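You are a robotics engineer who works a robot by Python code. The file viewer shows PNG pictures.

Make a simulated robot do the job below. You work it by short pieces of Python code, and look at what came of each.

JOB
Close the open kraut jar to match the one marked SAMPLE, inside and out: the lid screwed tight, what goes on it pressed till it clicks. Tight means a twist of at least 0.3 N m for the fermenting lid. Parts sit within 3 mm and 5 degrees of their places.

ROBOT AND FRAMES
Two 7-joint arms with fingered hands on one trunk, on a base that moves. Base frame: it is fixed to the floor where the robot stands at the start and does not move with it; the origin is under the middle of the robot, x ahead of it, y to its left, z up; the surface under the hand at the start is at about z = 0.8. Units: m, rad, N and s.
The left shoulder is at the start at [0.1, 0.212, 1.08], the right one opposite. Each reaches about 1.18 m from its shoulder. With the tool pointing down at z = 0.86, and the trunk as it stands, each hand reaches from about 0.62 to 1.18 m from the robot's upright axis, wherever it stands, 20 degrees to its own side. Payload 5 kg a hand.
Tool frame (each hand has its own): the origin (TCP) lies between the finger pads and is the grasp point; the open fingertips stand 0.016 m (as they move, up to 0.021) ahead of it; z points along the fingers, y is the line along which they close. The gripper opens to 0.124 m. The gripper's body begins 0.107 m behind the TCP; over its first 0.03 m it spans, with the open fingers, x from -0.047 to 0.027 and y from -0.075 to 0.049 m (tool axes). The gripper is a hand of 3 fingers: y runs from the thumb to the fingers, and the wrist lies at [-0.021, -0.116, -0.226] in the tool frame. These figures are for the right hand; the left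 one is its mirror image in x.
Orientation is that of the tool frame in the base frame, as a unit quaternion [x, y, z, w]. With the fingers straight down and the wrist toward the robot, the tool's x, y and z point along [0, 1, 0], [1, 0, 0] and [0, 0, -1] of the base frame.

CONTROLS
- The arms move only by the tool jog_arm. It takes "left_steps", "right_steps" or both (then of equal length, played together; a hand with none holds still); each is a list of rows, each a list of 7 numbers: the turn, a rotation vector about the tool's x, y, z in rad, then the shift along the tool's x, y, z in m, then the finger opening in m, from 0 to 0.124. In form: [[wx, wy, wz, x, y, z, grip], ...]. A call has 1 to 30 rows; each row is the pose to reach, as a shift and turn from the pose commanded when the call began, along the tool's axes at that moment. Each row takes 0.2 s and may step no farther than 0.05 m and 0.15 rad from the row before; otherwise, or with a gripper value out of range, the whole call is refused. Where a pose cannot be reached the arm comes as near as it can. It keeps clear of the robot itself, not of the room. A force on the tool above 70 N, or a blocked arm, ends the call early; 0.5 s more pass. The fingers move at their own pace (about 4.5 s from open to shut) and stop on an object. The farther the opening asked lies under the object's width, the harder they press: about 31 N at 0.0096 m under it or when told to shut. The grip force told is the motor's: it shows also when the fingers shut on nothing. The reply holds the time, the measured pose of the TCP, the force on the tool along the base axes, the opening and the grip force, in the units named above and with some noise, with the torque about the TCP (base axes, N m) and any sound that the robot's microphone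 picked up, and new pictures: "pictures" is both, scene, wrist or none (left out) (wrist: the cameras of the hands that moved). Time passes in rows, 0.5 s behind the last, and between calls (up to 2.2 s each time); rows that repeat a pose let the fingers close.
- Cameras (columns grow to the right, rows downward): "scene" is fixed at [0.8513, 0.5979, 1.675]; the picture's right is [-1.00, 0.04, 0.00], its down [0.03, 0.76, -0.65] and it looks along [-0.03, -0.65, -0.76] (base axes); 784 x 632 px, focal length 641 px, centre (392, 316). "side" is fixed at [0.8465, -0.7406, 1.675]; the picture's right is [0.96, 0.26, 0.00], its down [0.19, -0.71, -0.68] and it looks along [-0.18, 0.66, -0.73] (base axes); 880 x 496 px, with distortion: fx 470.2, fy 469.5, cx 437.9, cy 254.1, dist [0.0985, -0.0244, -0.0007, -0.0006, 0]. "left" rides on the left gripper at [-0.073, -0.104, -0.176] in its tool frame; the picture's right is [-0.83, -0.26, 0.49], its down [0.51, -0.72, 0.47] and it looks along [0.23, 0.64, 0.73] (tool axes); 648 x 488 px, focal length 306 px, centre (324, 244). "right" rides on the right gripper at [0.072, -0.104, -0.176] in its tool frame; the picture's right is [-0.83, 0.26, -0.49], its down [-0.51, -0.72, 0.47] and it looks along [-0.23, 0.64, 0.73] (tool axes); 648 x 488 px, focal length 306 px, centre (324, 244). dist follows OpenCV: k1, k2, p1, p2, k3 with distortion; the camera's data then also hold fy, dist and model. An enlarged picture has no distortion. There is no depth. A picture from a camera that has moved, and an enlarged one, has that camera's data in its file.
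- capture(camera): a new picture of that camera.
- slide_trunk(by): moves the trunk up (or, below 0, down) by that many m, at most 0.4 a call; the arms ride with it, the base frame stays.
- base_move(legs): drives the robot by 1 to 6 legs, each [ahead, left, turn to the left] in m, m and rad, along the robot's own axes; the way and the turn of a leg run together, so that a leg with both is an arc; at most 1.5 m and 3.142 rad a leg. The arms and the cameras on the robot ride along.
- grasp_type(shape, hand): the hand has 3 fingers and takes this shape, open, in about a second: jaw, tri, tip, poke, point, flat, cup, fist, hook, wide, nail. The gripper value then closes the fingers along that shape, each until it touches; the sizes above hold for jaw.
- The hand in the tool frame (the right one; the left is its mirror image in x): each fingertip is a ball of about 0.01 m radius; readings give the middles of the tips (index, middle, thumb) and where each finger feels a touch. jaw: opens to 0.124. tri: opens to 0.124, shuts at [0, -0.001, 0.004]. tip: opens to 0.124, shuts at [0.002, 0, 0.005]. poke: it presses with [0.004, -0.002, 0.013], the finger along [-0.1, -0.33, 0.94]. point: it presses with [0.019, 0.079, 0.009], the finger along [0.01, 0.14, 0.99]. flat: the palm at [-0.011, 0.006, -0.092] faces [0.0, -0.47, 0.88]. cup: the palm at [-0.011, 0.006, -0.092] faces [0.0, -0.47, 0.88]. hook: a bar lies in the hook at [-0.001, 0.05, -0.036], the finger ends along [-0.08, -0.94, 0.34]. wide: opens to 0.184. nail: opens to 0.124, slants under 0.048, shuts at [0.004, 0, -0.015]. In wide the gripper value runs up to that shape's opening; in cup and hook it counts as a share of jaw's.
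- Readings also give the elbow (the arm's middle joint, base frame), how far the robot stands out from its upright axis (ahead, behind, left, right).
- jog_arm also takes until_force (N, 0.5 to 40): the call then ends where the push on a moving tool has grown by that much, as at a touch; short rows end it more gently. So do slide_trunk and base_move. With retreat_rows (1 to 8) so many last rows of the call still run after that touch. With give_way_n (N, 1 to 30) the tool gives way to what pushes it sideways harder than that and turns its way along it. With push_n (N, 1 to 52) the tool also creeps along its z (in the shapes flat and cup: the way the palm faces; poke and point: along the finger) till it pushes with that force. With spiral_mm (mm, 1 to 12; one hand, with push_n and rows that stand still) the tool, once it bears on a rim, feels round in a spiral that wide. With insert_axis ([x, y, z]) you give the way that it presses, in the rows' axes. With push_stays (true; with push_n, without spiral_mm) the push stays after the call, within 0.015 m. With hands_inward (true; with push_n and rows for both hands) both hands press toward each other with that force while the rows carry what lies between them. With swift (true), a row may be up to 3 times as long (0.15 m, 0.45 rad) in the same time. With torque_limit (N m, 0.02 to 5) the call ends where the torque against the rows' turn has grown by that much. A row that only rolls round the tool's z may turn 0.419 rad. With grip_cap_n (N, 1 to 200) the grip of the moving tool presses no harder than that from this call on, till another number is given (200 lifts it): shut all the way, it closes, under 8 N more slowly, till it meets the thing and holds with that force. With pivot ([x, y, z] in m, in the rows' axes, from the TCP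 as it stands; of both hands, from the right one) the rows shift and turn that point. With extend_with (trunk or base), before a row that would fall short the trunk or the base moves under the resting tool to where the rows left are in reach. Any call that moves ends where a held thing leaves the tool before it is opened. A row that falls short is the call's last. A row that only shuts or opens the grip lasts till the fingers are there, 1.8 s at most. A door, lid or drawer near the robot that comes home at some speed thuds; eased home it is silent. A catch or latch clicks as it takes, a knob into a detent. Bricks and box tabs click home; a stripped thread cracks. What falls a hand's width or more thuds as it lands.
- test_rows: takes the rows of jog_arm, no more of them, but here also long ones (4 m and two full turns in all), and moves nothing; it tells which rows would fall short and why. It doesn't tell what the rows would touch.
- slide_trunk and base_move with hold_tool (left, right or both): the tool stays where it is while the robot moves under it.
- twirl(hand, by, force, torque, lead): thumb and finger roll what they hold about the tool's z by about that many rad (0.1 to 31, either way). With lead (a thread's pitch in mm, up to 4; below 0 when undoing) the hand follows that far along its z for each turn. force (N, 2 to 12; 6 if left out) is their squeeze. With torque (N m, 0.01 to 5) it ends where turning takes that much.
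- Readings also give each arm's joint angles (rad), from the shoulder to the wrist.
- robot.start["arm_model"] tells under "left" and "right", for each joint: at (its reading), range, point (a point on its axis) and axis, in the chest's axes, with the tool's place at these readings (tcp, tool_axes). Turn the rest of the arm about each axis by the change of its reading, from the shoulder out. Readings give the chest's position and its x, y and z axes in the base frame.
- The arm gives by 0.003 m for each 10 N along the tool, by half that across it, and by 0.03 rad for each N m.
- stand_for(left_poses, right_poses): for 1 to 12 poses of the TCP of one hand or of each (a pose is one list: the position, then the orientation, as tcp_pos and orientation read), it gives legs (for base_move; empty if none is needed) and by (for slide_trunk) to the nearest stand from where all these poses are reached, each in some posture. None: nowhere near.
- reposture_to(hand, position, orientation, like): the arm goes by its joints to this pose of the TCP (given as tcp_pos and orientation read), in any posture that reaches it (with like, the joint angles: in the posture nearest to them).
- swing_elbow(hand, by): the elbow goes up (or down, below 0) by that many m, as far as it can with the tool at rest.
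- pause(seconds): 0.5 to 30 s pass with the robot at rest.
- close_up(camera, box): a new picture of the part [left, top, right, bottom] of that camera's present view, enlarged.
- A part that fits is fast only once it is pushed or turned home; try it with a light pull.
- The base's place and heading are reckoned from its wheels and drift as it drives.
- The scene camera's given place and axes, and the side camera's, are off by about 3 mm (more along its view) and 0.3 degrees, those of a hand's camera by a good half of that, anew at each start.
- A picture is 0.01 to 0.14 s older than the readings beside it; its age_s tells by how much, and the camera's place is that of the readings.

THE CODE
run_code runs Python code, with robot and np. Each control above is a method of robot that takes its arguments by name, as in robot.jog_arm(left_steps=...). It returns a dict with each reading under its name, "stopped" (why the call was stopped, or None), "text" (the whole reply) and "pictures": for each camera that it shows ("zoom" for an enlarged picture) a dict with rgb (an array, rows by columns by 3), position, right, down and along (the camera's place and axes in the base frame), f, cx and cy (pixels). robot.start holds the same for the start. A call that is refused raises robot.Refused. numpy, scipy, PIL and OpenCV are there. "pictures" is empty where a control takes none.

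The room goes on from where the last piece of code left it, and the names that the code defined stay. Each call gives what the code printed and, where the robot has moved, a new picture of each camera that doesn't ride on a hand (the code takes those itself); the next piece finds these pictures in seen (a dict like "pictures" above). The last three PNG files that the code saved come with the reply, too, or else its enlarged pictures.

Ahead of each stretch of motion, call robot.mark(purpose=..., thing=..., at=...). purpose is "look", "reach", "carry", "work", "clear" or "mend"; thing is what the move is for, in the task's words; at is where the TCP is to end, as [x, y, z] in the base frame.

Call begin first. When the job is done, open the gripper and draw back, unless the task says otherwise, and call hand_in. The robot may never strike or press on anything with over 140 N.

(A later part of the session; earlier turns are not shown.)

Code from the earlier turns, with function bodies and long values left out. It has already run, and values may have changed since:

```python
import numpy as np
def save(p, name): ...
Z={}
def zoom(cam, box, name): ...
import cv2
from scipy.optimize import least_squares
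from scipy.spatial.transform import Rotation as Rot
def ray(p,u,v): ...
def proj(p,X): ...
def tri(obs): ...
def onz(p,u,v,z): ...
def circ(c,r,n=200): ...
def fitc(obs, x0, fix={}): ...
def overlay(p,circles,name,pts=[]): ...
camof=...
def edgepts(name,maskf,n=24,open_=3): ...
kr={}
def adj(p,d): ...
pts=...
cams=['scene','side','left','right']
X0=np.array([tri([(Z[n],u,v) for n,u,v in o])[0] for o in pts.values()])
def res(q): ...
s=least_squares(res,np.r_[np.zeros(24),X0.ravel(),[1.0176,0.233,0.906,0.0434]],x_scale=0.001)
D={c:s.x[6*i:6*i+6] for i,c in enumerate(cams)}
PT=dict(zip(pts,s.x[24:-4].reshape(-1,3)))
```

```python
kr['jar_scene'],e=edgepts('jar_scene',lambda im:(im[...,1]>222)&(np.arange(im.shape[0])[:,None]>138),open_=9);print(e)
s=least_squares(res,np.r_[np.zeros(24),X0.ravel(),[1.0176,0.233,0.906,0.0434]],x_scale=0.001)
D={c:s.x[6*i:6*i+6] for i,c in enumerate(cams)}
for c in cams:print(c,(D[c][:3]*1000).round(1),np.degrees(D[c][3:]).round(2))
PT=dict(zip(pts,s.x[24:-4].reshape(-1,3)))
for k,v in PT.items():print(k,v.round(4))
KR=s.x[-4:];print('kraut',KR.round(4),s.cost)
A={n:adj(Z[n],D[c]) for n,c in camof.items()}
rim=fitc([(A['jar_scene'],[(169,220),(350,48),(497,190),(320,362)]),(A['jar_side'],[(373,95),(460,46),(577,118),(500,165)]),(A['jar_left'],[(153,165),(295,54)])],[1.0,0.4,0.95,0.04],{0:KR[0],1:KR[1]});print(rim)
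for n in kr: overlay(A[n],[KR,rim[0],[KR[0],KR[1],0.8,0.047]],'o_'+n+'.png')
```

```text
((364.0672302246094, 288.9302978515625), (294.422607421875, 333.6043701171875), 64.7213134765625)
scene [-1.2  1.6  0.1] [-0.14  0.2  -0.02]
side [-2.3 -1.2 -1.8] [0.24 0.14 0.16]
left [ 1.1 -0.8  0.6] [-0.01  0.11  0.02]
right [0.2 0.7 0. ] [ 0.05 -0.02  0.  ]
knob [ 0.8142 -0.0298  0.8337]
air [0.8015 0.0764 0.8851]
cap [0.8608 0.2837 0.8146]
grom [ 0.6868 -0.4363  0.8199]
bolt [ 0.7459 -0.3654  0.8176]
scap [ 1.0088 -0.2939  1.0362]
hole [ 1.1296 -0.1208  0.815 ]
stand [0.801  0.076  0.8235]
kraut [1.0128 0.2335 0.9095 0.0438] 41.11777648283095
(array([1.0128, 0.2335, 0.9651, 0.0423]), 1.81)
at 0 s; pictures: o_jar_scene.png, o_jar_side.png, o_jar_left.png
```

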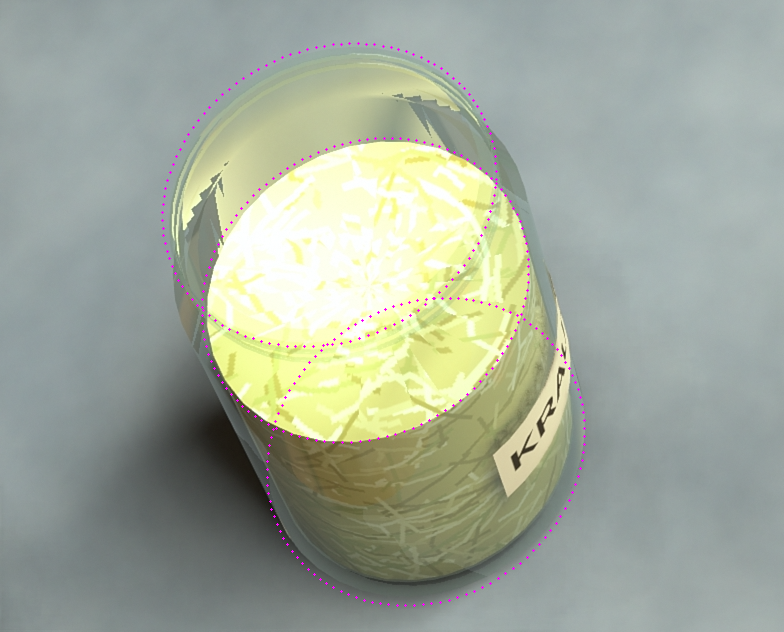

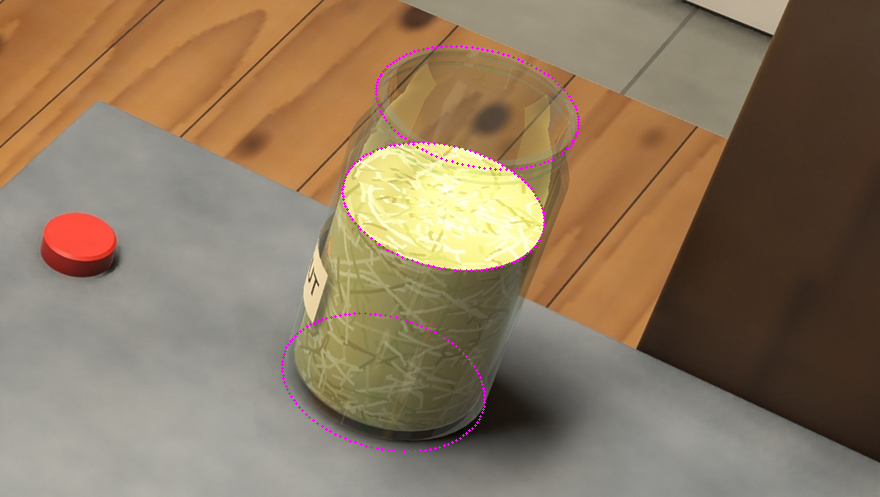

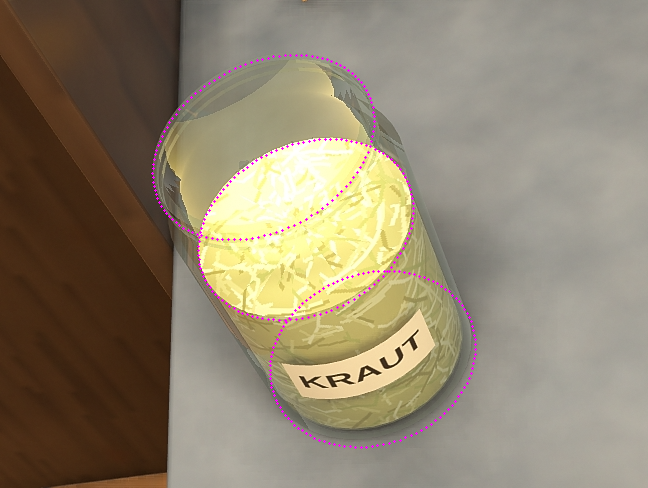

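```python
def zr(obs,xy,z0,r0,**f):
    fix={0:xy[0],1:xy[1]}
    if 'r' in f: fix[3]=f['r']
    if 'z' in f: fix[2]=f['z']
    return fitc([(A[n],p) for n,p in obs],[xy[0],xy[1],z0,r0],fix)
k=PT['knob']
print('disc top edge',zr([('w_scene',[(236,260),(397,131),(557,260),(397,391)]),('w_side',[(338,380),(508,385),(422,316),(425,448)]),('w_right',[(384,362),(598,370),(490,291),(495,442)])],k,.81,.035))
print('disc bottom',zr([('w_scene',[(397,416)]),('w_side',[(425,462)]),('w_right',[(500,453)])],k,.8,.035,r=0.0345))
print('knob side top',zr([('w_scene',[(354,205),(440,205),(397,240)]),('w_right',[(464,339),(522,339),(493,358)])],k,.83,.009))
print('knob base',zr([('w_scene',[(397,286)]),('w_side',[(424,394)]),('w_right',[(495,381)])],k,.82,.009,r=0.009))
a=PT['air']
print('air top',zr([('air_left',[(332,172),(511,186),(415,119),(425,239)]),('w_right',[(72,96),(199,104),(130,64),(142,135)]),('w_side',[(418,66),(491,68)])],a,.885,.015))
print('air bottom',zr([('air_left',[(385,317)]),('w_right',[(170,227)]),('w_side',[(440,175)])],a,.84,.015,r=0.015))
print('stand',zr([('air_left',[(252,272),(505,293),(390,373)]),('w_right',[(78,215),(261,222),(175,272)])],PT['stand'],.82,.025))
print('stand bottom',zr([('air_left',[(385,402)]),('w_right',[(185,307)]),('w_side',[(437,246)])],PT['stand'],.8,.025,r=0.025))
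c=PT['cap']
print('cap',zr([('cap_scene',[(224,320),(543,315),(384,475)]),('cap_left',[(204,238),(423,240),(315,343)])],c,.81,.018))
print('cap bottom',zr([('cap_scene',[(384,509)]),('cap_left',[(330,361)]),('jar_side',[(79,276)])],c,.8,.018,r=0.018))
g=PT['grom']
print('lid top',zr([('lid_scene',[(178,297),(380,170),(600,308),(395,442)]),('lid_side',[(263,250),(437,71),(604,235),(430,413)])],g,.82,.045))
print('lid bottom',zr([('lid_scene',[(392,502)]),('lid_side',[(432,438)])],g,.8,.045,r=0.0453))
print('grom',zr([('lid_side',[(397,232),(469,232)])],g,.82,.01,z=g[2]),zr([('lid_side',[(409,232),(457,232)])],g,.82,.01,z=g[2]),zr([('lid_side',[(414,234),(452,234)])],g,.82,.01,z=g[2]))
sc=PT['scap']
print('sample lid',zr([('samp_scene',[(199,355),(380,452),(549,335),(440,238)]),('samp_side',[(272,215),(390,109),(604,290),(490,402)])],sc,.97,.045))
print('sample cap bottom',zr([('samp_scene',[(345,202)]),('samp_side',[(505,204)])],sc,1.02,.018,r=0.018))
print('sample air bottom',zr([('samp_scene',[(365,328)]),('samp_side',[(460,269)])],sc,1.0,.015,r=0.015))
print('sample grommet',zr([('samp_scene',[(372,361)]),('samp_side',[(443,280)])],sc,1.0,.015,r=0.0095))
S={c:adj(robot.start['pictures'][c],D[c]) for c in cams}
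print('table corners',[onz(S['left'],u,v,.8).round(3) for u,v in[(377,349),(382,134),(640,353)]],[onz(S['side'],u,v,.8).round(3) for u,v in[(546,184),(754,277),(210,495)]])
print('panel top front corner',tri([(S['side'],724,66),(S['left'],256,24),(S['scene'],35,400)]),tri([(S['side'],724,66),(S['left'],256,24)]))
print('wringer posts',tri([(S['side'],551,279),(S['scene'],341,226)]),tri([(S['side'],455,388),(S['scene'],406,130)]))
```

```text
disc top edge (array([ 0.8142, -0.0298,  0.8133,  0.0338]), 0.28)
disc bottom (array([ 0.8142, -0.0298,  0.8053,  0.0345]), 0.23)
knob side top (array([ 0.8142, -0.0298,  0.8321,  0.0089]), 0.23)
knob base (array([ 0.8142, -0.0298,  0.816 ,  0.009 ]), 0.17)
air top (array([0.8015, 0.0764, 0.8854, 0.0148]), 0.31)
air bottom (array([0.8015, 0.0764, 0.8372, 0.015 ]), 0.29)
stand (array([0.801 , 0.076 , 0.8239, 0.0239]), 0.67)
stand bottom (array([0.801 , 0.076 , 0.8043, 0.025 ]), 0.24)
cap (array([0.8608, 0.2837, 0.815 , 0.018 ]), 0.27)
cap bottom (array([0.8608, 0.2837, 0.8033, 0.018 ]), 0.24)
lid top (array([ 0.6868, -0.4363,  0.8167,  0.045 ]), 0.17)
lid bottom (array([ 0.6868, -0.4363,  0.8004,  0.0453]), 0.05)
grom (array([ 0.6868, -0.4363,  0.8199,  0.0095]), 0.1) (array([ 0.6868, -0.4363,  0.8199,  0.0063]), 0.1) (array([ 0.6868, -0.4363,  0.8199,  0.005 ]), 0.07)
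sample lid (array([ 1.0088, -0.2939,  0.9665,  0.0453]), 0.38)
sample cap bottom (array([ 1.0088, -0.2939,  1.0239,  0.018 ]), 0.11)
sample air bottom (array([ 1.0088, -0.2939,  0.9826,  0.015 ]), 0.48)
sample grommet (array([ 1.0088, -0.2939,  0.9673,  0.0095]), 0.03)
table corners [array([0.86 , 0.409, 0.8  ]), array([1.368, 0.177, 0.8  ]), array([0.712, 0.094, 0.8  ])] [array([0.856, 0.409, 0.8  ]), array([1.362, 0.176, 0.8  ]), array([ 0.404, -0.586,  0.8  ])]
panel top front corner (array([1.1335, 0.2887, 1.2298]), [0.0022, 0.0047, 0.0057]) (array([1.1335, 0.2847, 1.2327]), [0.0007, 0.0007])
wringer posts (array([ 0.8938, -0.1525,  1.0181]), [0.0001, 0.0001]) (array([ 0.7784, -0.4071,  1.019 ]), [0.0007, 0.0007])
at 0 s; pictures: none, as the robot has not moved
```

```python
st=robot.start
def pose(r,h): return np.array(r[h+'_tcp_pos']),Rot.from_quat(r[h+'_orientation']).as_matrix()
for n,c in [('rh_side','side'),('rh_scene','scene'),('lh_scene','scene'),('lh_side','side')]: A[n]=adj(Z[n],D[c])
def ontoolx(p,u,v,P,R,x):
    o,d=ray(p,u,v);o=R.T@(o-P);d=R.T@d;return (o+d*(x-o[0])/d[0]).round(4)
PL,RL=pose(st,'left');PR,RR=pose(st,'right')
def mirror_tri(uvl,uvr):
    o1,d1=ray(A['lh_side'],*uvl);o1=RL.T@(o1-PL)*[-1,1,1];d1=RL.T@d1*[-1,1,1]
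    o2,d2=ray(A['rh_scene'],*uvr);o2=RR.T@(o2-PR);d2=RR.T@d2
    return o1,d1,o2,d2
for nm,uvl,uvr,x in [('iMCP',(553,163),(283,108),.018),('iPIP',(572,314),(208,313),.024),('iDIP',(585,388),(161,410),.021),('itip',(597,422),(130,450),.009),('mPIP',(645,276),(112,246),.0),('mDIP',(630,364),(97,366),-.004),('tMCP',(303,232),(602,236),.014),('tIP',(264,321),(618,360),.012),('ttip',(245,366),(615,418),0)]:
    print(nm,ontoolx(A['lh_side'],*uvl,PL,RL,-x),ontoolx(A['rh_scene'],*uvr,PR,RR,x))
overlay(A['lh_side'],[],'o1.png',[PL+RL@np.array(t) for t in st['left_fingertips']])
overlay(A['rh_scene'],[],'o2.png',[PR+RR@np.array(t) for t in st['right_fingertips']])
p=zoom('scene',[200,440,295,520],'rim_scene');A['rim_scene']=adj(p,D['scene'])
```

```text
iMCP [-0.018   0.0342 -0.0985] [ 0.018   0.0389 -0.0975]
iPIP [-0.024   0.0513 -0.0457] [ 0.024   0.0546 -0.0442]
iDIP [-0.021   0.0614 -0.016 ] [ 0.021   0.0648 -0.0142]
itip [-0.009   0.0684  0.0029] [0.009  0.0709 0.0046]
mPIP [ 0.      0.0756 -0.0531] [ 0.      0.0792 -0.0516]
mDIP [ 0.004   0.0767 -0.0162] [-0.004   0.0805 -0.0142]
tMCP [-0.014  -0.0568 -0.0611] [ 0.014  -0.0537 -0.0594]
tIP [-0.012  -0.0689 -0.0234] [ 0.012  -0.0655 -0.0221]
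ttip [ 0.     -0.0765  0.0017] [-0.     -0.0716  0.0023]
at 0 s; pictures: o1.png, o2.png, rim_scene.png
```

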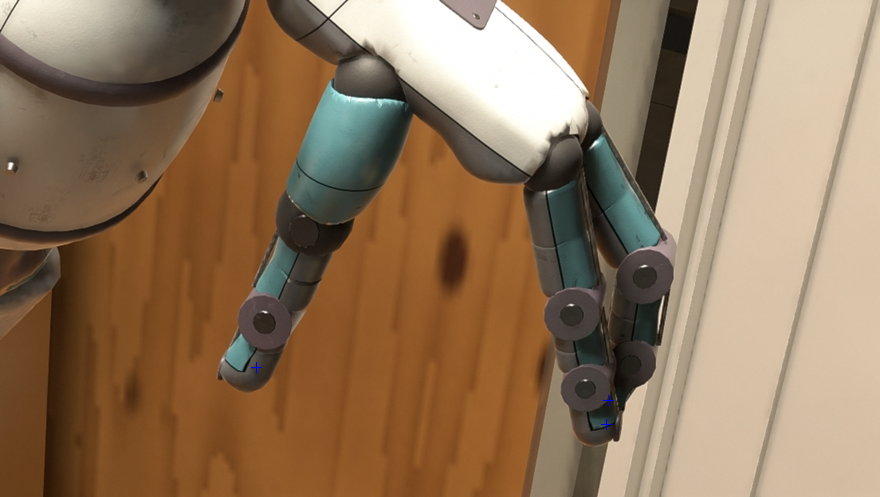

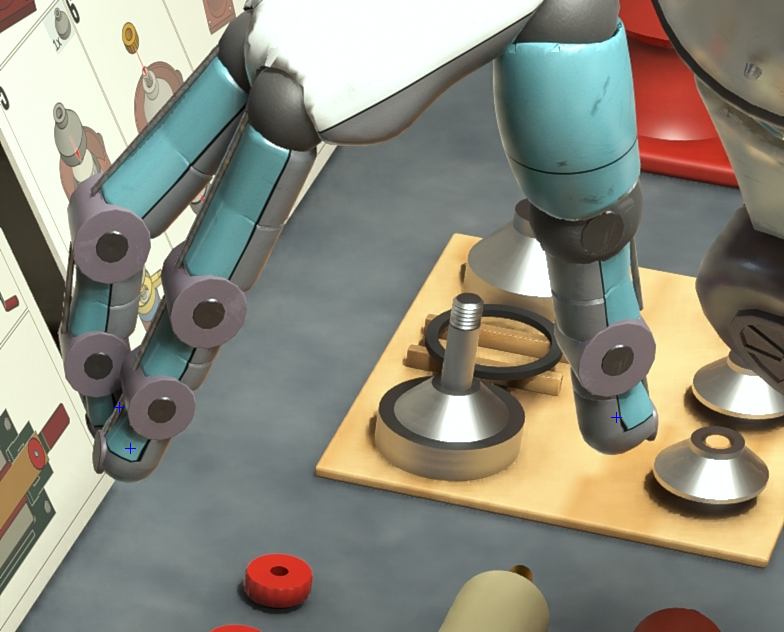

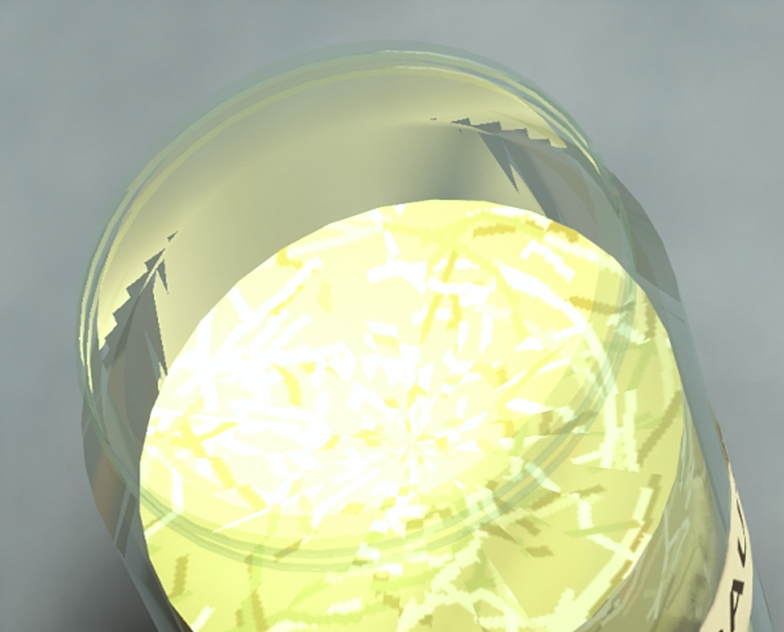

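```python
R0=np.array([[0,1,0],[1,0,0],[0,0,-1.]]).T
def Rdown(yaw_deg): return Rot.from_euler('z',yaw_deg,degrees=True).as_matrix()@R0
def Rside(yaw,pitch):
    B=np.array([[0,0,-1.],[0,1,0],[1,0,0]]).T
    return Rot.from_euler('ZY',[yaw,pitch],degrees=True).as_matrix()@B
AM=st['arm_model']
def fk(h,q,r=None):
    r=r or LAST;m=AM[h];R=np.eye(3);t=np.zeros(3);J=[]
    for i in range(7):
        p=np.array(m['point'][i]);a=np.array(m['axis'][i]);a=a/np.linalg.norm(a)
        J.append(R@p+t)
        Ri=Rot.from_rotvec(a*(q[i]-m['at'][i])).as_matrix()
        t=R@(p-Ri@p)+t;R=R@Ri
    C=np.array(r['chest axes']).T;c=np.array(r['chest position'])
    return C@(R@np.array(m['tcp'])+t)+c,C@R@np.array(m['tool_axes']).T,np.array([C@j+c for j in J])
LAST=st
print(fk('left',st['left_joint angles']))
def ik(h,P,R,q0,shift=np.zeros(3)):
    lo,hi=np.array(AM[h]['range']).T;q0=np.clip(q0,lo+1e-3,hi-1e-3)
    def f(q):
        p,r,_=fk(h,q);return np.r_[(p+shift-P)*10,Rot.from_matrix(r@R.T).as_rotvec()*2,(q-q0)*0.01]
    s=least_squares(f,q0,bounds=(lo,hi));return s.x,np.linalg.norm(s.fun[:6])
JAR=np.array([1.0128,0.2335])
for sh in ([0,0,0],[0.1,0.1,0]):
    q=np.array(st['right_joint angles']);print('shift',sh)
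    for ys in (range(30,200,20),range(10,-130,-20)):
        q=np.array(st['right_joint angles'])
        for y in ys:
            q,e=ik('right',np.r_[JAR,0.962],Rdown(y),q,np.array(sh));print(y,q.round(2),round(e,3),fk('right',q)[2][3].round(2))
```

```text
(array([0.77252755, 0.33637214, 1.16237162]), array([[-1.31916300e-03,  1.00002346e+00, -2.74862661e-03],
       [ 9.99998870e-01,  1.28007127e-03,  7.98813868e-04],
       [ 7.80745637e-04, -2.74764272e-03, -1.00002395e+00]]), array([[0.099982  , 0.1283    , 1.07991   ],
       [0.099982  , 0.2121    , 1.07991   ],
       [0.20263514, 0.30945467, 1.05581916],
       [0.46028286, 0.52471606, 1.0283573 ],
       [0.54247807, 0.48628214, 1.14256054],
       [0.65734273, 0.35741198, 1.38829755],
       [0.69035062, 0.35747412, 1.34419736]]))
shift [0, 0, 0]
30 [ 2.2  -0.21 -1.02  0.51 -2.15  1.18 -3.  ] 0.0 [ 0.56 -0.08  1.09]
50 [ 2.35 -0.02 -1.63  0.8  -1.57  0.89 -3.  ] 0.422 [ 0.57 -0.17  1.15]
70 [ 2.41  0.06 -1.78  1.01 -1.57  0.7  -3.  ] 0.952 [ 0.57 -0.21  1.17]
90 [ 2.56  0.07 -2.08  1.19 -1.57  0.37 -3.  ] 1.465 [ 0.56 -0.22  1.23]
110 [ 2.4  -0.25 -2.57  0.24 -2.86 -1.27 -1.64] 0.761 [ 0.56 -0.08  1.14]
130 [ 2.4  -0.25 -2.57  0.23 -2.86 -1.39 -1.91] 1.012 [ 0.56 -0.07  1.14]
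150 [ 2.41 -0.25 -2.57  0.24 -2.86 -1.49 -2.19] 1.277 [ 0.56 -0.07  1.14]
170 [ 2.42 -0.25 -2.57  0.25 -2.86 -1.58 -2.47] 1.552 [ 0.56 -0.08  1.15]
190 [ 2.42 -0.24 -2.57  0.27 -2.86 -1.64 -2.74] 1.842 [ 0.56 -0.08  1.15]
10 [ 2.21 -0.23 -1.1   0.55 -2.32  1.26 -2.57] 0.0 [ 0.56 -0.07  1.1 ]
-10 [ 2.26 -0.34 -1.15  0.38 -2.42  1.34 -2.26] 0.0 [ 0.54 -0.02  1.12]
-30 [ 2.34 -0.4  -1.56  0.28 -2.11  1.39 -1.91] 0.138 [0.52 0.01 1.13]
-50 [ 2.33 -0.4  -1.57  0.32 -2.15  1.52 -1.58] 0.366 [0.52 0.01 1.13]
-70 [ 2.33 -0.4  -1.57  0.33 -2.12  1.64 -1.28] 0.617 [0.52 0.01 1.13]
-90 [ 2.34 -0.4  -1.57  0.31 -2.04  1.73 -0.99] 0.864 [0.52 0.01 1.14]
-110 [ 2.35 -0.4  -1.57  0.28 -1.91  1.79 -0.68] 1.084 [0.52 0.01 1.14]
shift [0.1, 0.1, 0]
30 [ 2.03  0.17 -1.02  1.29 -2.19  1.42 -2.72] 0.0 [ 0.57 -0.26  1.01]
50 [ 2.33  0.28 -1.54  1.23 -1.57  1.02 -3.  ] 0.069 [ 0.57 -0.31  1.14]
70 [ 2.42  0.32 -1.7   1.38 -1.57  0.84 -3.  ] 0.666 [ 0.56 -0.33  1.17]
90 [ 2.65  0.3  -2.08  1.53 -1.57  0.44 -3.  ] 1.224 [ 0.53 -0.33  1.27]
110 [ 2.56 -0.09 -2.57  0.61 -2.86 -1.38 -1.67] 0.284 [ 0.56 -0.15  1.22]
130 [ 2.44 -0.16 -2.57  0.32 -2.86 -1.68 -1.88] 0.433 [ 0.56 -0.11  1.16]
150 [ 2.41 -0.19 -2.57  0.24 -2.86 -1.83 -2.13] 0.69 [ 0.56 -0.1   1.14]
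170 [ 2.39 -0.2  -2.57  0.21 -2.86 -1.95 -2.37] 1.003 [ 0.56 -0.1   1.14]
190 [ 2.4  -0.2  -2.57  0.23 -2.86 -2.01 -2.62] 1.353 [ 0.56 -0.1   1.14]
10 [ 2.05  0.15 -1.08  1.31 -2.34  1.54 -2.34] 0.0 [ 0.57 -0.25  1.02]
-10 [ 2.07  0.09 -1.11  1.27 -2.47  1.71 -2.03] 0.0 [ 0.58 -0.22  1.03]
-30 [ 2.1   0.   -1.12  1.17 -2.55  1.88 -1.76] 0.0 [ 0.58 -0.18  1.04]
-50 [ 2.15 -0.08 -1.18  1.   -2.52  2.01 -1.49] 0.0 [ 0.57 -0.14  1.07]
-70 [ 2.32 -0.17 -1.49  0.75 -2.13  2.01 -1.16] 0.0 [ 0.56 -0.09  1.13]
-90 [ 2.38 -0.4  -1.82  0.26 -1.78  2.01 -1.06] 0.003 [0.52 0.01 1.14]
-110 [ 2.44 -0.4  -2.25  0.28 -1.19  2.01 -0.73] 0.235 [0.52 0.   1.16]
at 0 s; pictures: none, as the robot has not moved
```

```python
print('floor',[onz(S['side'],u,v,0).round(2) for u,v in[(5,397),(400,160),(466,115),(540,125),(600,160),(265,400),(295,405),(318,352)]])
print('near lid',[onz(S['scene'],u,v,.81).round(3) for u,v in[(453,155),(462,138),(345,203),(427,232),(381,317),(325,300),(500,272),(475,331)]])
print('bracket',[onz(S['side'],u,v,.975).round(3) for u,v in[(436,397),(448,378),(470,425),(487,393)]])
for sh in ([0.1,0.2,0],[0.12,0.25,0],[0.15,0.2,0],[0.08,0.3,0],[0.15,0.3,0],[0.2,0.25,0]):
    sh=np.array(sh);ok=[]
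    for ys in (range(10,100,5),range(5,-130,-5)):
        q=np.array(st['right_joint angles'])
        for y in ys:
            q,e=ik('right',np.r_[JAR,0.962],Rdown(y),q,sh)
            if e>0.005:break
            ok.append(y)
    print(sh,'range',min(ok),max(ok))
    for nm,h,P,R in [('air','right',[.8015,.076,.87],Rdown(10)),('airup','right',[.8015,.076,1.05],Rdown(10)),('airin','right',[*JAR,1.06],Rdown(10)),('cap','left',[.861,.284,.82],Rdown(-20)),('capon','left',[*JAR,1.06],Rdown(-20)),('hold','left',[*JAR,.865],Rside(-45,20)),('prehold','left',[*(JAR-0.08*np.array([.707,-.707])),.895],Rside(-45,20))]:
        q,e=ik(h,np.array(P),R,np.array(st[h+'_joint angles']),sh);print('   ',nm,q.round(2),round(e,3),(fk(h,q)[2][[3,5]]+sh).round(2).tolist())
for y in(-50,-35,-20):
  for z in (0.815,0.95,1.08):
    print(y,z,[np.round(a,2) for a in ik('right',np.array([.687,-.436,z]),Rdown(y),np.array(st['right_joint angles']))])
```

```text
floor [array([-0.9 , -0.32,  0.  ]), array([-0.  ,  1.47,  0.  ]), array([0.26, 2.06, 0.  ]), array([0.76, 2.07, 0.  ]), array([1.14, 1.77, 0.  ]), array([ 0.  , -0.11,  0.  ]), array([ 0.12, -0.1 ,  0.  ]), array([0.1 , 0.12, 0.  ])]
near lid [array([ 0.655, -0.624,  0.81 ]), array([ 0.627, -0.69 ,  0.81 ]), array([ 0.9  , -0.463,  0.81 ]), array([ 0.735, -0.366,  0.81 ]), array([ 0.835, -0.144,  0.81 ]), array([ 0.935, -0.189,  0.81 ]), array([ 0.606, -0.248,  0.81 ]), array([ 0.672, -0.105,  0.81 ])]
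bracket [array([ 0.748, -0.407,  0.975]), array([ 0.758, -0.371,  0.975]), array([ 0.809, -0.436,  0.975]), array([ 0.824, -0.379,  0.975])]
[0.1 0.2 0. ] range -110 40
    air [ 1.68  0.79 -0.9   2.17 -2.28  1.62 -2.23] 0.0 [[0.52, -0.33, 0.92], [0.69, 0.03, 1.1]]
    airup [ 1.97  0.71 -0.8   2.07 -2.04  1.85 -2.25] 0.0 [[0.58, -0.3, 1.01], [0.69, 0.03, 1.28]]
    airin [ 2.14  0.28 -0.99  1.36 -2.24  1.63 -2.45] 0.0 [[0.67, -0.11, 1.07], [0.9, 0.19, 1.29]]
    cap [ 1.49  0.58 -0.72  1.98  0.74 -1.58  0.56] 0.0 [[0.53, 0.65, 0.83], [0.76, 0.34, 1.05]]
    capon [ 1.99  0.29 -0.71  1.4   0.84 -1.7   0.37] 0.0 [[0.66, 0.53, 1.01], [0.91, 0.29, 1.29]]
    hold [ 1.06 -0.02 -0.21  1.87 -0.08 -1.    1.49] 0.0 [[0.43, 0.4, 0.66], [0.78, 0.31, 0.92]]
    prehold [ 1.    0.03 -0.13  2.06  0.02 -1.12  1.41] 0.0 [[0.4, 0.42, 0.65], [0.72, 0.36, 0.95]]
[0.12 0.25 0.  ] range -125 40
    air [ 1.63  0.92 -0.84  2.23 -2.23  1.57 -2.27] 0.0 [[0.49, -0.33, 0.93], [0.69, 0.03, 1.1]]
    airup [ 1.93  0.82 -0.73  2.13 -1.98  1.83 -2.29] 0.0 [[0.56, -0.29, 1.01], [0.69, 0.03, 1.28]]
    airin [ 2.11  0.38 -0.96  1.48 -2.21  1.66 -2.45] 0.0 [[0.68, -0.11, 1.06], [0.9, 0.19, 1.29]]
    cap [ 1.51  0.51 -0.78  2.01  0.69 -1.63  0.64] 0.0 [[0.57, 0.68, 0.82], [0.76, 0.34, 1.05]]
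    capon [ 1.99  0.24 -0.74  1.44  0.82 -1.72  0.45] 0.0 [[0.69, 0.55, 1.01], [0.91, 0.29, 1.29]]
    hold [ 1.06 -0.01 -0.33  1.89 -0.18 -1.03  1.62] 0.0 [[0.45, 0.44, 0.66], [0.78, 0.31, 0.92]]
    prehold [ 0.99  0.03 -0.25  2.09 -0.09 -1.15  1.53] 0.0 [[0.42, 0.47, 0.64], [0.72, 0.36, 0.95]]
[0.15 0.2  0.  ] range -125 45
    air [ 1.65  0.83 -0.89  2.3  -2.27  1.67 -2.16] 0.0 [[0.55, -0.35, 0.92], [0.69, 0.03, 1.1]]
    airup [ 1.96  0.74 -0.77  2.19 -1.99  1.9  -2.17] 0.0 [[0.62, -0.31, 1.01], [0.69, 0.03, 1.28]]
    airin [ 2.12  0.33 -0.98  1.53 -2.22  1.7  -2.36] 0.0 [[0.71, -0.14, 1.06], [0.9, 0.19, 1.29]]
    cap [ 1.45  0.62 -0.72  2.12  0.74 -1.63  0.62] 0.0 [[0.56, 0.67, 0.82], [0.76, 0.34, 1.05]]
    capon [ 1.95  0.34 -0.7   1.57  0.86 -1.77  0.45] 0.0 [[0.7, 0.55, 0.99], [0.91, 0.29, 1.29]]
    hold [ 0.98 -0.01 -0.23  2.   -0.1  -1.05  1.5 ] 0.0 [[0.45, 0.4, 0.64], [0.78, 0.31, 0.92]]
    prehold [ 0.92  0.02 -0.13  2.18  0.01 -1.17  1.41] 0.0 [[0.42, 0.42, 0.63], [0.72, 0.36, 0.95]]
[0.08 0.3  0.  ] range -120 35
    air [ 1.62  0.97 -0.81  2.12 -2.18  1.48 -2.39] 0.0 [[0.44, -0.29, 0.94], [0.69, 0.03, 1.1]]
    airup [ 1.91  0.87 -0.72  2.02 -1.99  1.76 -2.43] 0.0 [[0.5, -0.26, 1.01], [0.69, 0.03, 1.28]]
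    airin [ 2.11  0.41 -0.94  1.37 -2.2   1.6  -2.57] 0.0 [[0.63, -0.07, 1.06], [0.9, 0.19, 1.29]]
    cap [ 1.58  0.41 -0.83  1.87  0.65 -1.61  0.63] 0.0 [[0.56, 0.68, 0.83], [0.76, 0.34, 1.05]]
    capon [ 2.05  0.13 -0.77  1.24  0.77 -1.64  0.41] 0.0 [[0.66, 0.55, 1.03], [0.91, 0.29, 1.29]]
    hold [ 1.16 -0.03 -0.42  1.74 -0.24 -1.    1.74] 0.0 [[0.45, 0.48, 0.68], [0.78, 0.31, 0.92]]
    prehold [ 1.09  0.03 -0.35  1.96 -0.16 -1.12  1.65] 0.0 [[0.42, 0.51, 0.66], [0.72, 0.36, 0.95]]
[0.15 0.3  0.  ] range -125 40
    air [ 1.57  1.07 -0.79  2.29 -2.16  1.49 -2.29] 0.0 [[0.47, -0.32, 0.95], [0.69, 0.03, 1.1]]
    airup [ 1.88  0.94 -0.66  2.19 -1.91  1.8  -2.33] 0.0 [[0.54, -0.29, 1.01], [0.69, 0.03, 1.28]]
    airin [ 2.07  0.48 -0.92  1.6  -2.17  1.69 -2.45] 0.0 [[0.69, -0.11, 1.04], [0.9, 0.19, 1.29]]
    cap [ 1.53  0.44 -0.85  2.06  0.64 -1.69  0.73] 0.0 [[0.61, 0.69, 0.82], [0.76, 0.34, 1.05]]
    capon [ 1.99  0.19 -0.77  1.49  0.79 -1.76  0.53] 0.0 [[0.72, 0.58, 1.0], [0.91, 0.29, 1.29]]
    hold [ 1.07  0.02 -0.48  1.92 -0.27 -1.1   1.78] 0.0 [[0.48, 0.5, 0.66], [0.78, 0.31, 0.92]]
    prehold [ 0.99  0.06 -0.4   2.13 -0.19 -1.2   1.68] 0.0 [[0.45, 0.53, 0.64], [0.72, 0.36, 0.95]]
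[0.2  0.25 0.  ] range -125 50
    air [ 1.58  1.   -0.82  2.42 -2.21  1.62 -2.15] 0.0 [[0.54, -0.35, 0.94], [0.69, 0.03, 1.1]]
    airup [ 1.91  0.88 -0.68  2.31 -1.89  1.89 -2.16] 0.0 [[0.62, -0.31, 1.01], [0.69, 0.03, 1.28]]
    airin [ 2.07  0.45 -0.93  1.72 -2.18  1.77 -2.32] 0.0 [[0.74, -0.14, 1.04], [0.9, 0.19, 1.29]]
    cap [ 1.45  0.56 -0.79  2.22  0.68 -1.72  0.75] 0.0 [[0.62, 0.69, 0.81], [0.76, 0.34, 1.05]]
    capon [ 1.94  0.29 -0.72  1.68  0.85 -1.84  0.58] 0.0 [[0.76, 0.58, 0.98], [0.91, 0.29, 1.29]]
    hold [ 0.95  0.03 -0.38  2.09 -0.22 -1.12  1.66] 0.0 [[0.48, 0.46, 0.63], [0.78, 0.31, 0.92]]
    prehold [ 0.87  0.05 -0.28  2.28 -0.13 -1.22  1.55] 0.0 [[0.45, 0.48, 0.62], [0.72, 0.36, 0.95]]
-50 0.815 [array([ 1.52,  1.21, -0.86,  2.1 , -2.39,  1.76, -1.59]), np.float64(0.0)]
-50 0.95 [array([ 1.72,  1.17, -0.77,  2.08, -2.26,  1.97, -1.71]), np.float64(0.0)]
-50 1.08 [array([ 2.3 ,  1.18, -1.17,  1.98, -2.04,  2.01, -1.72]), np.float64(0.0)]
-35 0.815 [array([ 1.52,  1.29, -0.88,  2.12, -2.34,  1.54, -1.8 ]), np.float64(0.0)]
-35 0.95 [array([ 1.7 ,  1.25, -0.76,  2.1 , -2.19,  1.76, -1.92]), np.float64(0.0)]
-35 1.08 [array([ 1.93,  1.14, -0.69,  2.  , -2.12,  2.  , -2.04]), np.float64(0.0)]
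-20 0.815 [array([ 1.53,  1.37, -0.91,  2.12, -2.26,  1.32, -2.03]), np.float64(0.0)]
-20 0.95 [array([ 1.69,  1.32, -0.76,  2.1 , -2.08,  1.56, -2.15]), np.float64(0.0)]
-20 1.08 [array([ 1.89,  1.19, -0.65,  1.99, -2.01,  1.84, -2.26]), np.float64(0.0)]
at 0 s; pictures: none, as the robot has not moved
```

```python
from scipy.interpolate import PchipInterpolator
CMD={'left':[PL.copy(),R0.copy(),0.124],'right':[PR.copy(),R0.copy(),0.124]}
def curve(h,wps):
    P0,Rc,g0=CMD[h];Ps=[P0];Vs=[np.zeros(3)];Gs=[g0]
    for P,R,g in wps:
        Ps.append(Ps[-1] if P is None else np.array(P,float));Vs.append(Vs[-1] if R is None else Rot.from_matrix(Rc.T@R).as_rotvec());Gs.append(Gs[-1] if g is None else g)
    Ps,Vs,Gs=map(np.array,(Ps,Vs,Gs))
    d=np.maximum(np.hypot(np.linalg.norm(np.diff(Ps,axis=0),axis=1),np.linalg.norm(np.diff(Vs,axis=0),axis=1)*0.25),1e-4)
    s=np.r_[0,np.cumsum(d)];return PchipInterpolator(s/s[-1],np.c_[Vs,Ps,Gs]),s[-1]
def mkrows(h,wps,n,ease=True):
    f,L=curve(h,wps);t=np.arange(1,n+1)/n
    u=(0.5-0.5*np.cos(np.pi*t))*0.8+0.2*t if ease else t
    Y=f(np.clip(u,0,1));P0,Rc,_=CMD[h]
    return np.c_[Y[:,:3],(Y[:,3:6]-P0)@Rc,np.clip(Y[:,6],0,0.124)]
def brief(r,hs=('left','right')):
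    print('t',r.get('time_s'),'stopped:',r['stopped'],{k:v for k,v in r.items() if k not in st and 'left' not in k and 'right' not in k})
    for h in hs:
        P,R=pose(r,h);print(' ',h,P,'rot',np.degrees(Rot.from_matrix(R@R0.T).as_euler('zyx')).round(2),{k[len(h)+1:]:v for k,v in r.items() if k.startswith(h) and k[len(h)+1:] not in('tcp_pos','orientation','shape','elbow')})
def play(rows,quiet=False,**kw):
    global LAST
    r=robot.jog_arm(**{h+'_steps':np.array(v).tolist() for h,v in rows.items()},**kw);LAST=r
    for h,v in rows.items():
        v=np.array(v);P0,Rc,_=CMD[h]
        if r['stopped'] or 'push_n' in kw or 'give_way_n' in kw: CMD[h]=[*pose(r,h),v[-1,6]]
        else: CMD[h]=[P0+Rc@v[-1,3:6],Rc@Rot.from_rotvec(v[-1,:3]).as_matrix(),v[-1,6]]
    if not quiet: brief(r,rows.keys())
    return r
def move(n,left=None,right=None,ease=True,test=False,**kw):
    rows={h:mkrows(h,w,n,ease) for h,w in(('left',left),('right',right)) if w}
    if test:
        for h,v in rows.items():
            d=np.diff(np.r_[np.zeros((1,7)),v],axis=0);print(h,'max step',np.linalg.norm(d[:,:3],axis=1).max().round(3),np.linalg.norm(d[:,3:6],axis=1).max().round(3))
        t=robot.test_rows(**{h+'_steps':v.tolist() for h,v in rows.items()});print(t['text']);return t
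    return play(rows,**kw)
RW=Rdown(-20);KN=PT['knob'];LID=PT['grom']
Wxy=(KN-RW@np.array([-0.002,0,0]))[:2]
lw=[([0.805,0.02,0.99],Rdown(-17),0.06),([*Wxy,0.875],RW,0.044)]
rw=[([0.655,-0.43,1.03],Rdown(-33),None),([0.685,-0.438,0.86],Rdown(-38),0.12)]
t=move(18,left=lw,right=rw,test=True)
print(robot.capture(camera='left').keys())
```

```text
left max step 0.031 0.039
right max step 0.078 0.028
every row is in reach
left fingertips at the last pose, as now bent (base frame): [[0.879, -0.061, 0.871], [0.887, -0.037, 0.87], [0.747, -0.003, 0.873]]
right fingertips at the last pose, as now bent (base frame): [[0.747, -0.475, 0.856], [0.732, -0.495, 0.855], [0.629, -0.394, 0.858]]
dict_keys(['stopped', 'text', 'taken', 'pictures'])
at 0 s; pictures: scene, side
```

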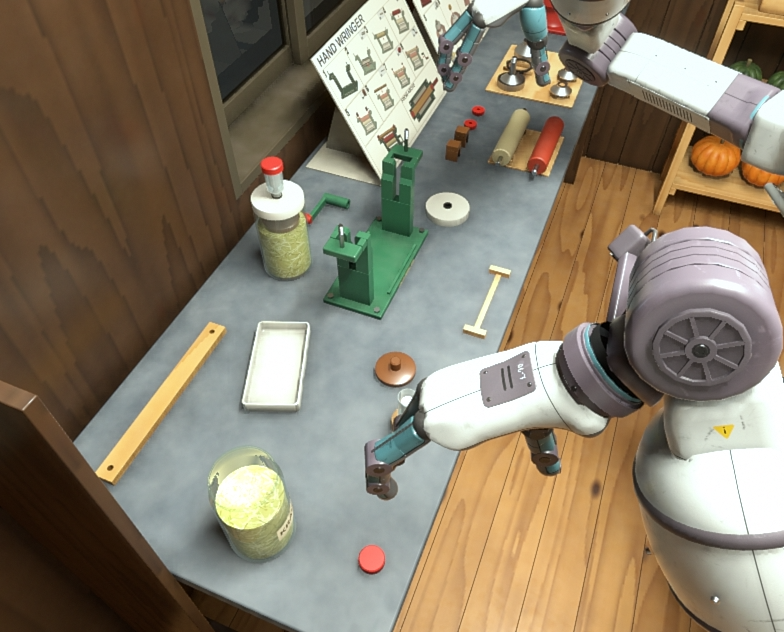

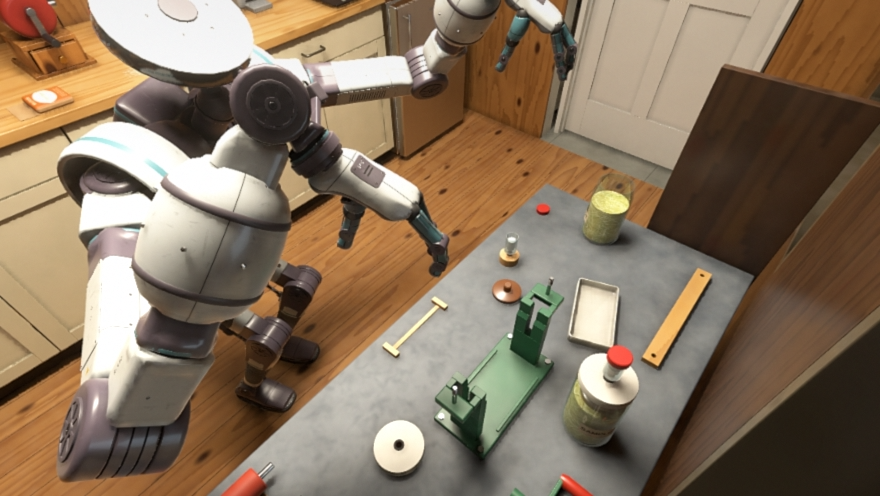

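```python
robot.mark(purpose='reach',thing='the weight (left hand) and the fermenting lid (right hand)',at=[*map(float,Wxy),0.834])
r=robot.grasp_type(shape='tip',hand='left');brief(r,['left'])
r=move(18,left=lw,right=rw,pictures='wrist')
W1=r['pictures']
overlay(W1['left'],[[*KN[:2],.8133,.0338]],'l.png',[KN,PT['air']]);overlay(W1['right'],[[*LID[:2],.8167,.045]],'r.png',[LID])
u,v=proj(S['side'],[0.81,-0.03,0.89])[0];zoom('side',[u-70,v-50,u+70,v+45],'t')
```

```text
t 0.9 stopped: None {}
  left [0.7725 0.336  1.1637] rot [-0.08 -0.08 -0.08] {'wrist_force': [-0.6, -0.3, -0.3], 'torque': [-0.05, 0.0, -0.01], 'gripper_width': 0.1188, 'grasp_force': 0.0, 'fingertips': [[-0.0007, 0.0672, 0.0039], [0.0135, -0.0034, -0.0508], [0.0004, -0.0721, 0.0019]], 'joint angles': [1.977, 0.745, -0.463, 1.728, 0.979, -2.011, 0.494]}
t 5.0 stopped: None {}
  left [ 0.8132 -0.0268  0.8757] rot [-19.79   0.07   0.09] {'wrist_force': [0.4, -0.4, 0.5], 'torque': [0.01, 0.01, -0.01], 'gripper_width': 0.0402, 'grasp_force': 0.1, 'fingertips': [[-0.0013, 0.0305, 0.0048], [0.0137, -0.0041, -0.0571], [-0.0003, -0.0321, 0.0044]], 'joint angles': [1.864, 0.469, -1.075, 1.77, 0.857, -1.491, 0.757], "joints allow a turn about the tool's z of": [3.491, -2.443]}
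  right [ 0.6841 -0.4399  0.8609] rot [-37.69   0.    -0.  ] {'wrist_force': [0.0, -0.2, 0.5], 'torque': [0.01, 0.0, -0.01], 'gripper_width': 0.1163, 'grasp_force': 0.0, 'fingertips': [[0.0088, 0.0684, 0.0046], [-0.0158, 0.0693, 0.0048], [0.0005, -0.0709, 0.0035]], 'joint angles': [1.843, 1.328, -1.147, 2.128, -2.244, 1.576, -1.738], "joints allow a turn about the tool's z of": [5.061, -1.047]}
at 5 s; pictures: scene, side, l.png, r.png, t.png
```

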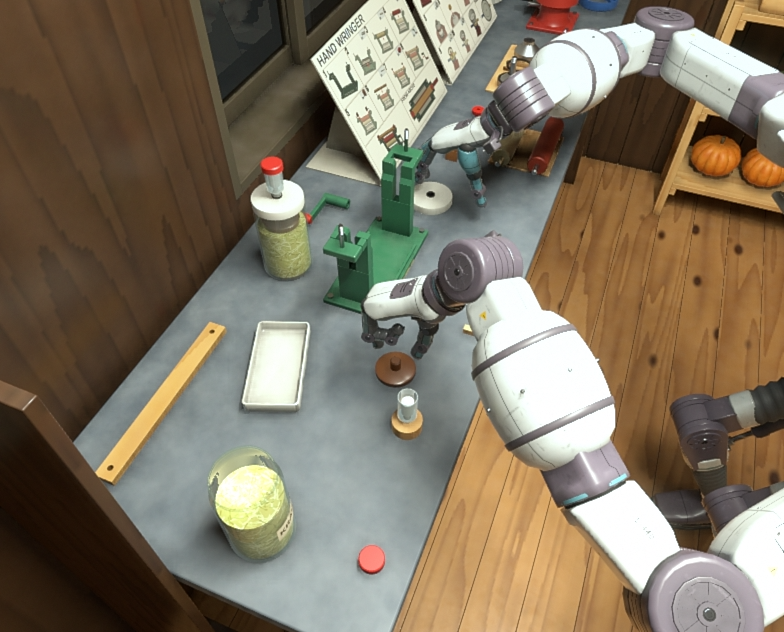

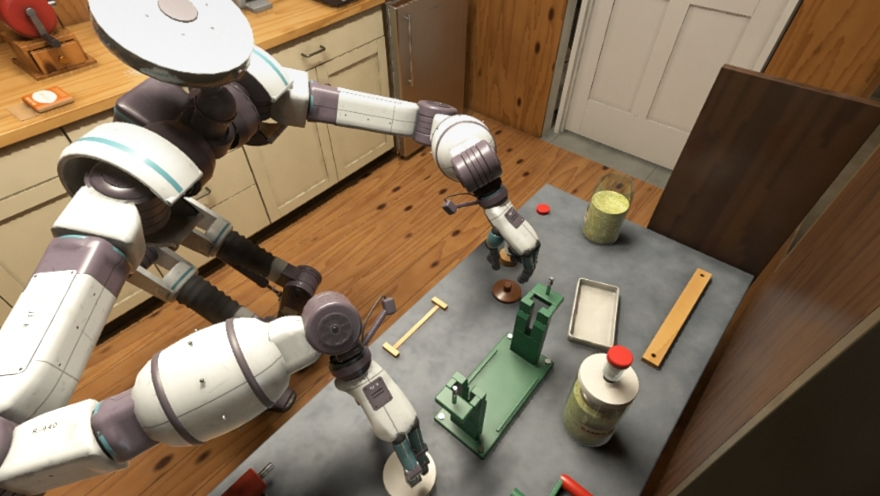

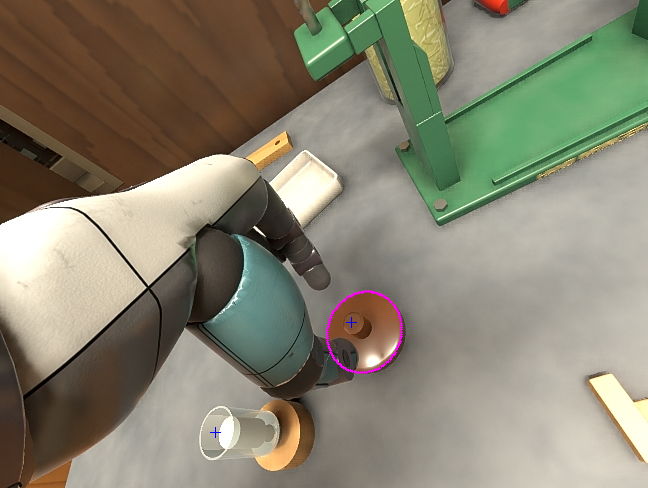

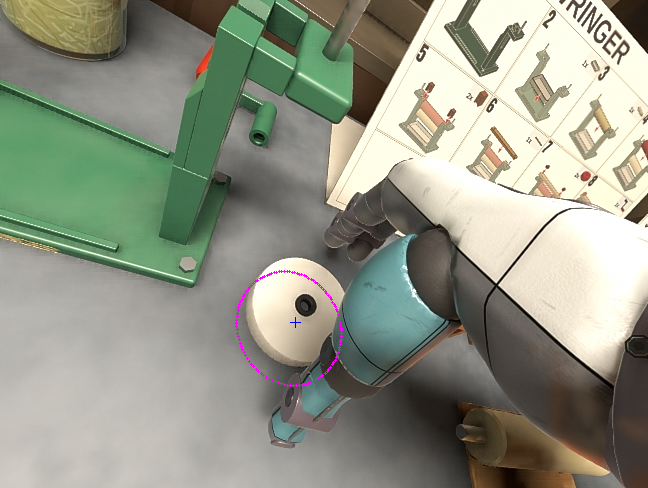

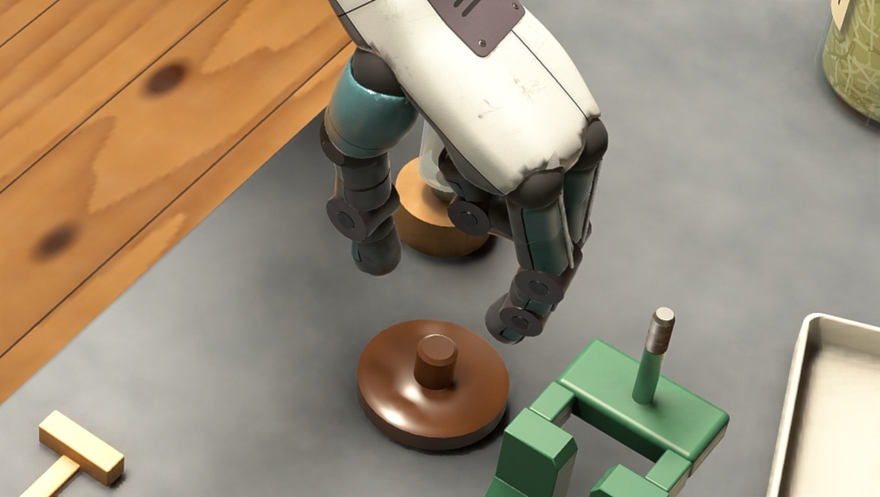

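```python
def zat(cam,X,half,name):
    if cam in('scene','side'): p=S[cam]
    else: p=robot.capture(camera=cam)['pictures'][cam]
    H,Wd=p['rgb'].shape[:2];u,v=proj(p,X)[0];hv=half*H/Wd
    u=np.clip(u,half,Wd-half);v=np.clip(v,hv,H-hv)
    z=zoom(cam,[float(u-half),float(v-hv),float(u+half),float(v+hv)],name);camof[name]=cam
    A[name]=adj(z,D[cam]) if cam in('scene','side') else z
    return A[name]
X=onz(S['scene'],431,194,.82);print(X,onz(W1['right'],305,305,.82))
zat('scene',X,50,'lid2_scene');zat('side',X,60,'lid2_side');zat('right',X,110,'lid2_right')
print(r['text'])
```

```text
[ 0.71854607 -0.47315166  0.82      ] [ 0.69865529 -0.44972377  0.82      ]
time_s: 5.0
left_tcp_pos: [0.8132, -0.0268, 0.8757]
left_orientation: [0.818, 0.575, 0.0, -0.001]
left_wrist_force: [0.4, -0.4, 0.5]
left_torque: [0.01, 0.01, -0.01]
left_gripper_width: 0.0402
left_grasp_force: 0.1
left_shape: tip
left_fingertips: [[-0.0013, 0.0305, 0.0048], [0.0137, -0.0041, -0.0571], [-0.0003, -0.0321, 0.0044]]
left_joint angles: [1.864, 0.469, -1.075, 1.77, 0.857, -1.491, 0.757]
left_elbow: [0.5245, 0.401, 0.9455]
right_tcp_pos: [0.6841, -0.4399, 0.8609]
right_orientation: [0.898, 0.441, 0.0, 0.0]
right_wrist_force: [0.0, -0.2, 0.5]
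right_torque: [0.01, 0.0, -0.01]
right_gripper_width: 0.1163
right_grasp_force: 0.0
right_shape: jaw
right_fingertips: [[0.0088, 0.0684, 0.0046], [-0.0158, 0.0693, 0.0048], [0.0005, -0.0709, 0.0035]]
right_joint angles: [1.843, 1.328, -1.147, 2.128, -2.244, 1.576, -1.738]
right_elbow: [0.2428, -0.6677, 1.0416]
left joints allow a turn about the tool's z of: [3.491, -2.443]
right joints allow a turn about the tool's z of: [5.061, -1.047]
trunk travel left (down, up): [-0.268, 0.295]
robot x, y, heading: [0.0017, -0.0006, -0.002]
stands out: [0.873, 0.298, 0.489, 0.754]
chest position: [0.0839, 0.0004, 1.0915]
chest axes: [[0.804, 0.0, -0.5946], [0.0, 1.0, 0.0], [0.5946, 0.0, 0.804]]
at 5 s; pictures: lid2_scene.png, lid2_side.png, lid2_right.png
```

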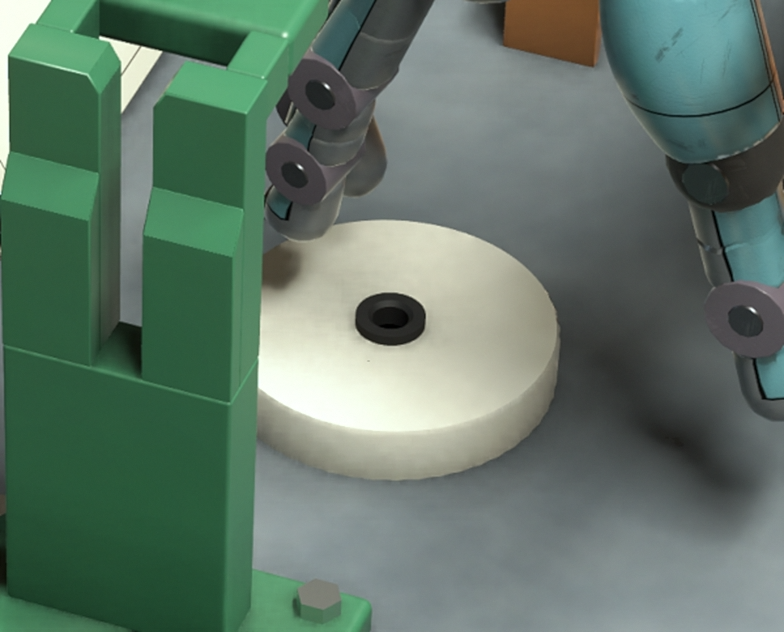

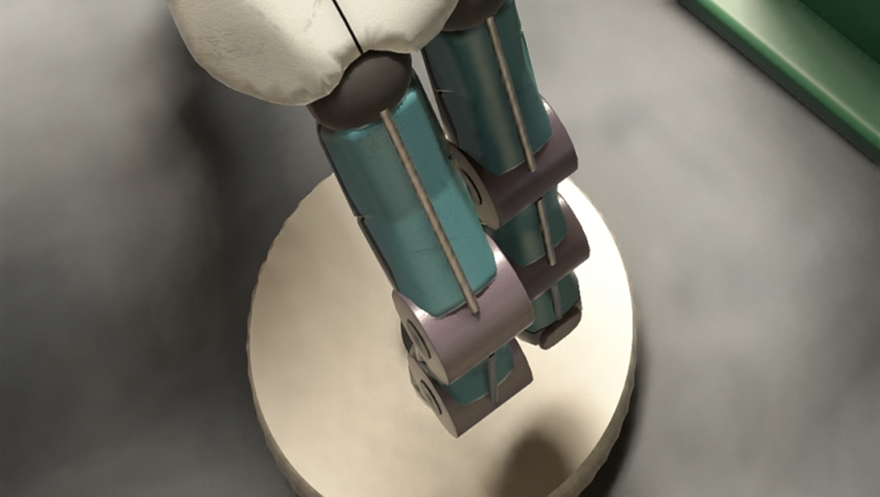

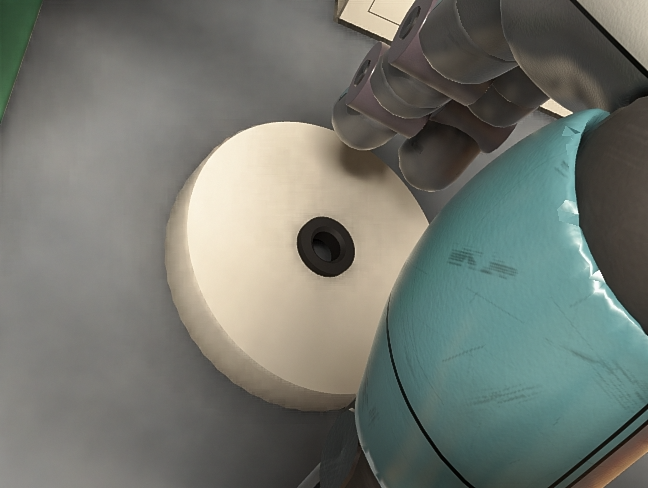

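```python
print(tri([(A['lid2_scene'],390.5,314),(A['lid2_right'],328,246)]))
print('lid',fitc([(A['lid2_right'],[(187,215),(280,122),(340,395),(230,335),(212,150)])],[.718,-.473,.8167,.045],{3:.045}))
print('poster lower edge',[onz(S['scene'],u,v,.802).round(3) for u,v in[(381,183),(444,98)]],onz(W1['right'],335,210,.802))
print('poster top',onz(S['scene'],312,60,1.05))
zat('left',KN,70,'w2_left');zat('left',[.8015,.076,.86],90,'air2_left');zat('scene',[.8015,.05,.86],55,'air2_scene')
```

```text
(array([ 0.7185, -0.4758,  0.8184]), [0.0003, 0.0003])
lid (array([ 0.719 , -0.4759,  0.8151,  0.045 ]), 0.46)
poster lower edge [array([ 0.822, -0.538,  0.802]), array([ 0.651, -0.879,  0.802])] [ 0.80589847 -0.53495618  0.802     ]
poster top [ 0.95282428 -0.60795776  1.05      ]
at 5 s; pictures: w2_left.png, air2_left.png, air2_scene.png
```

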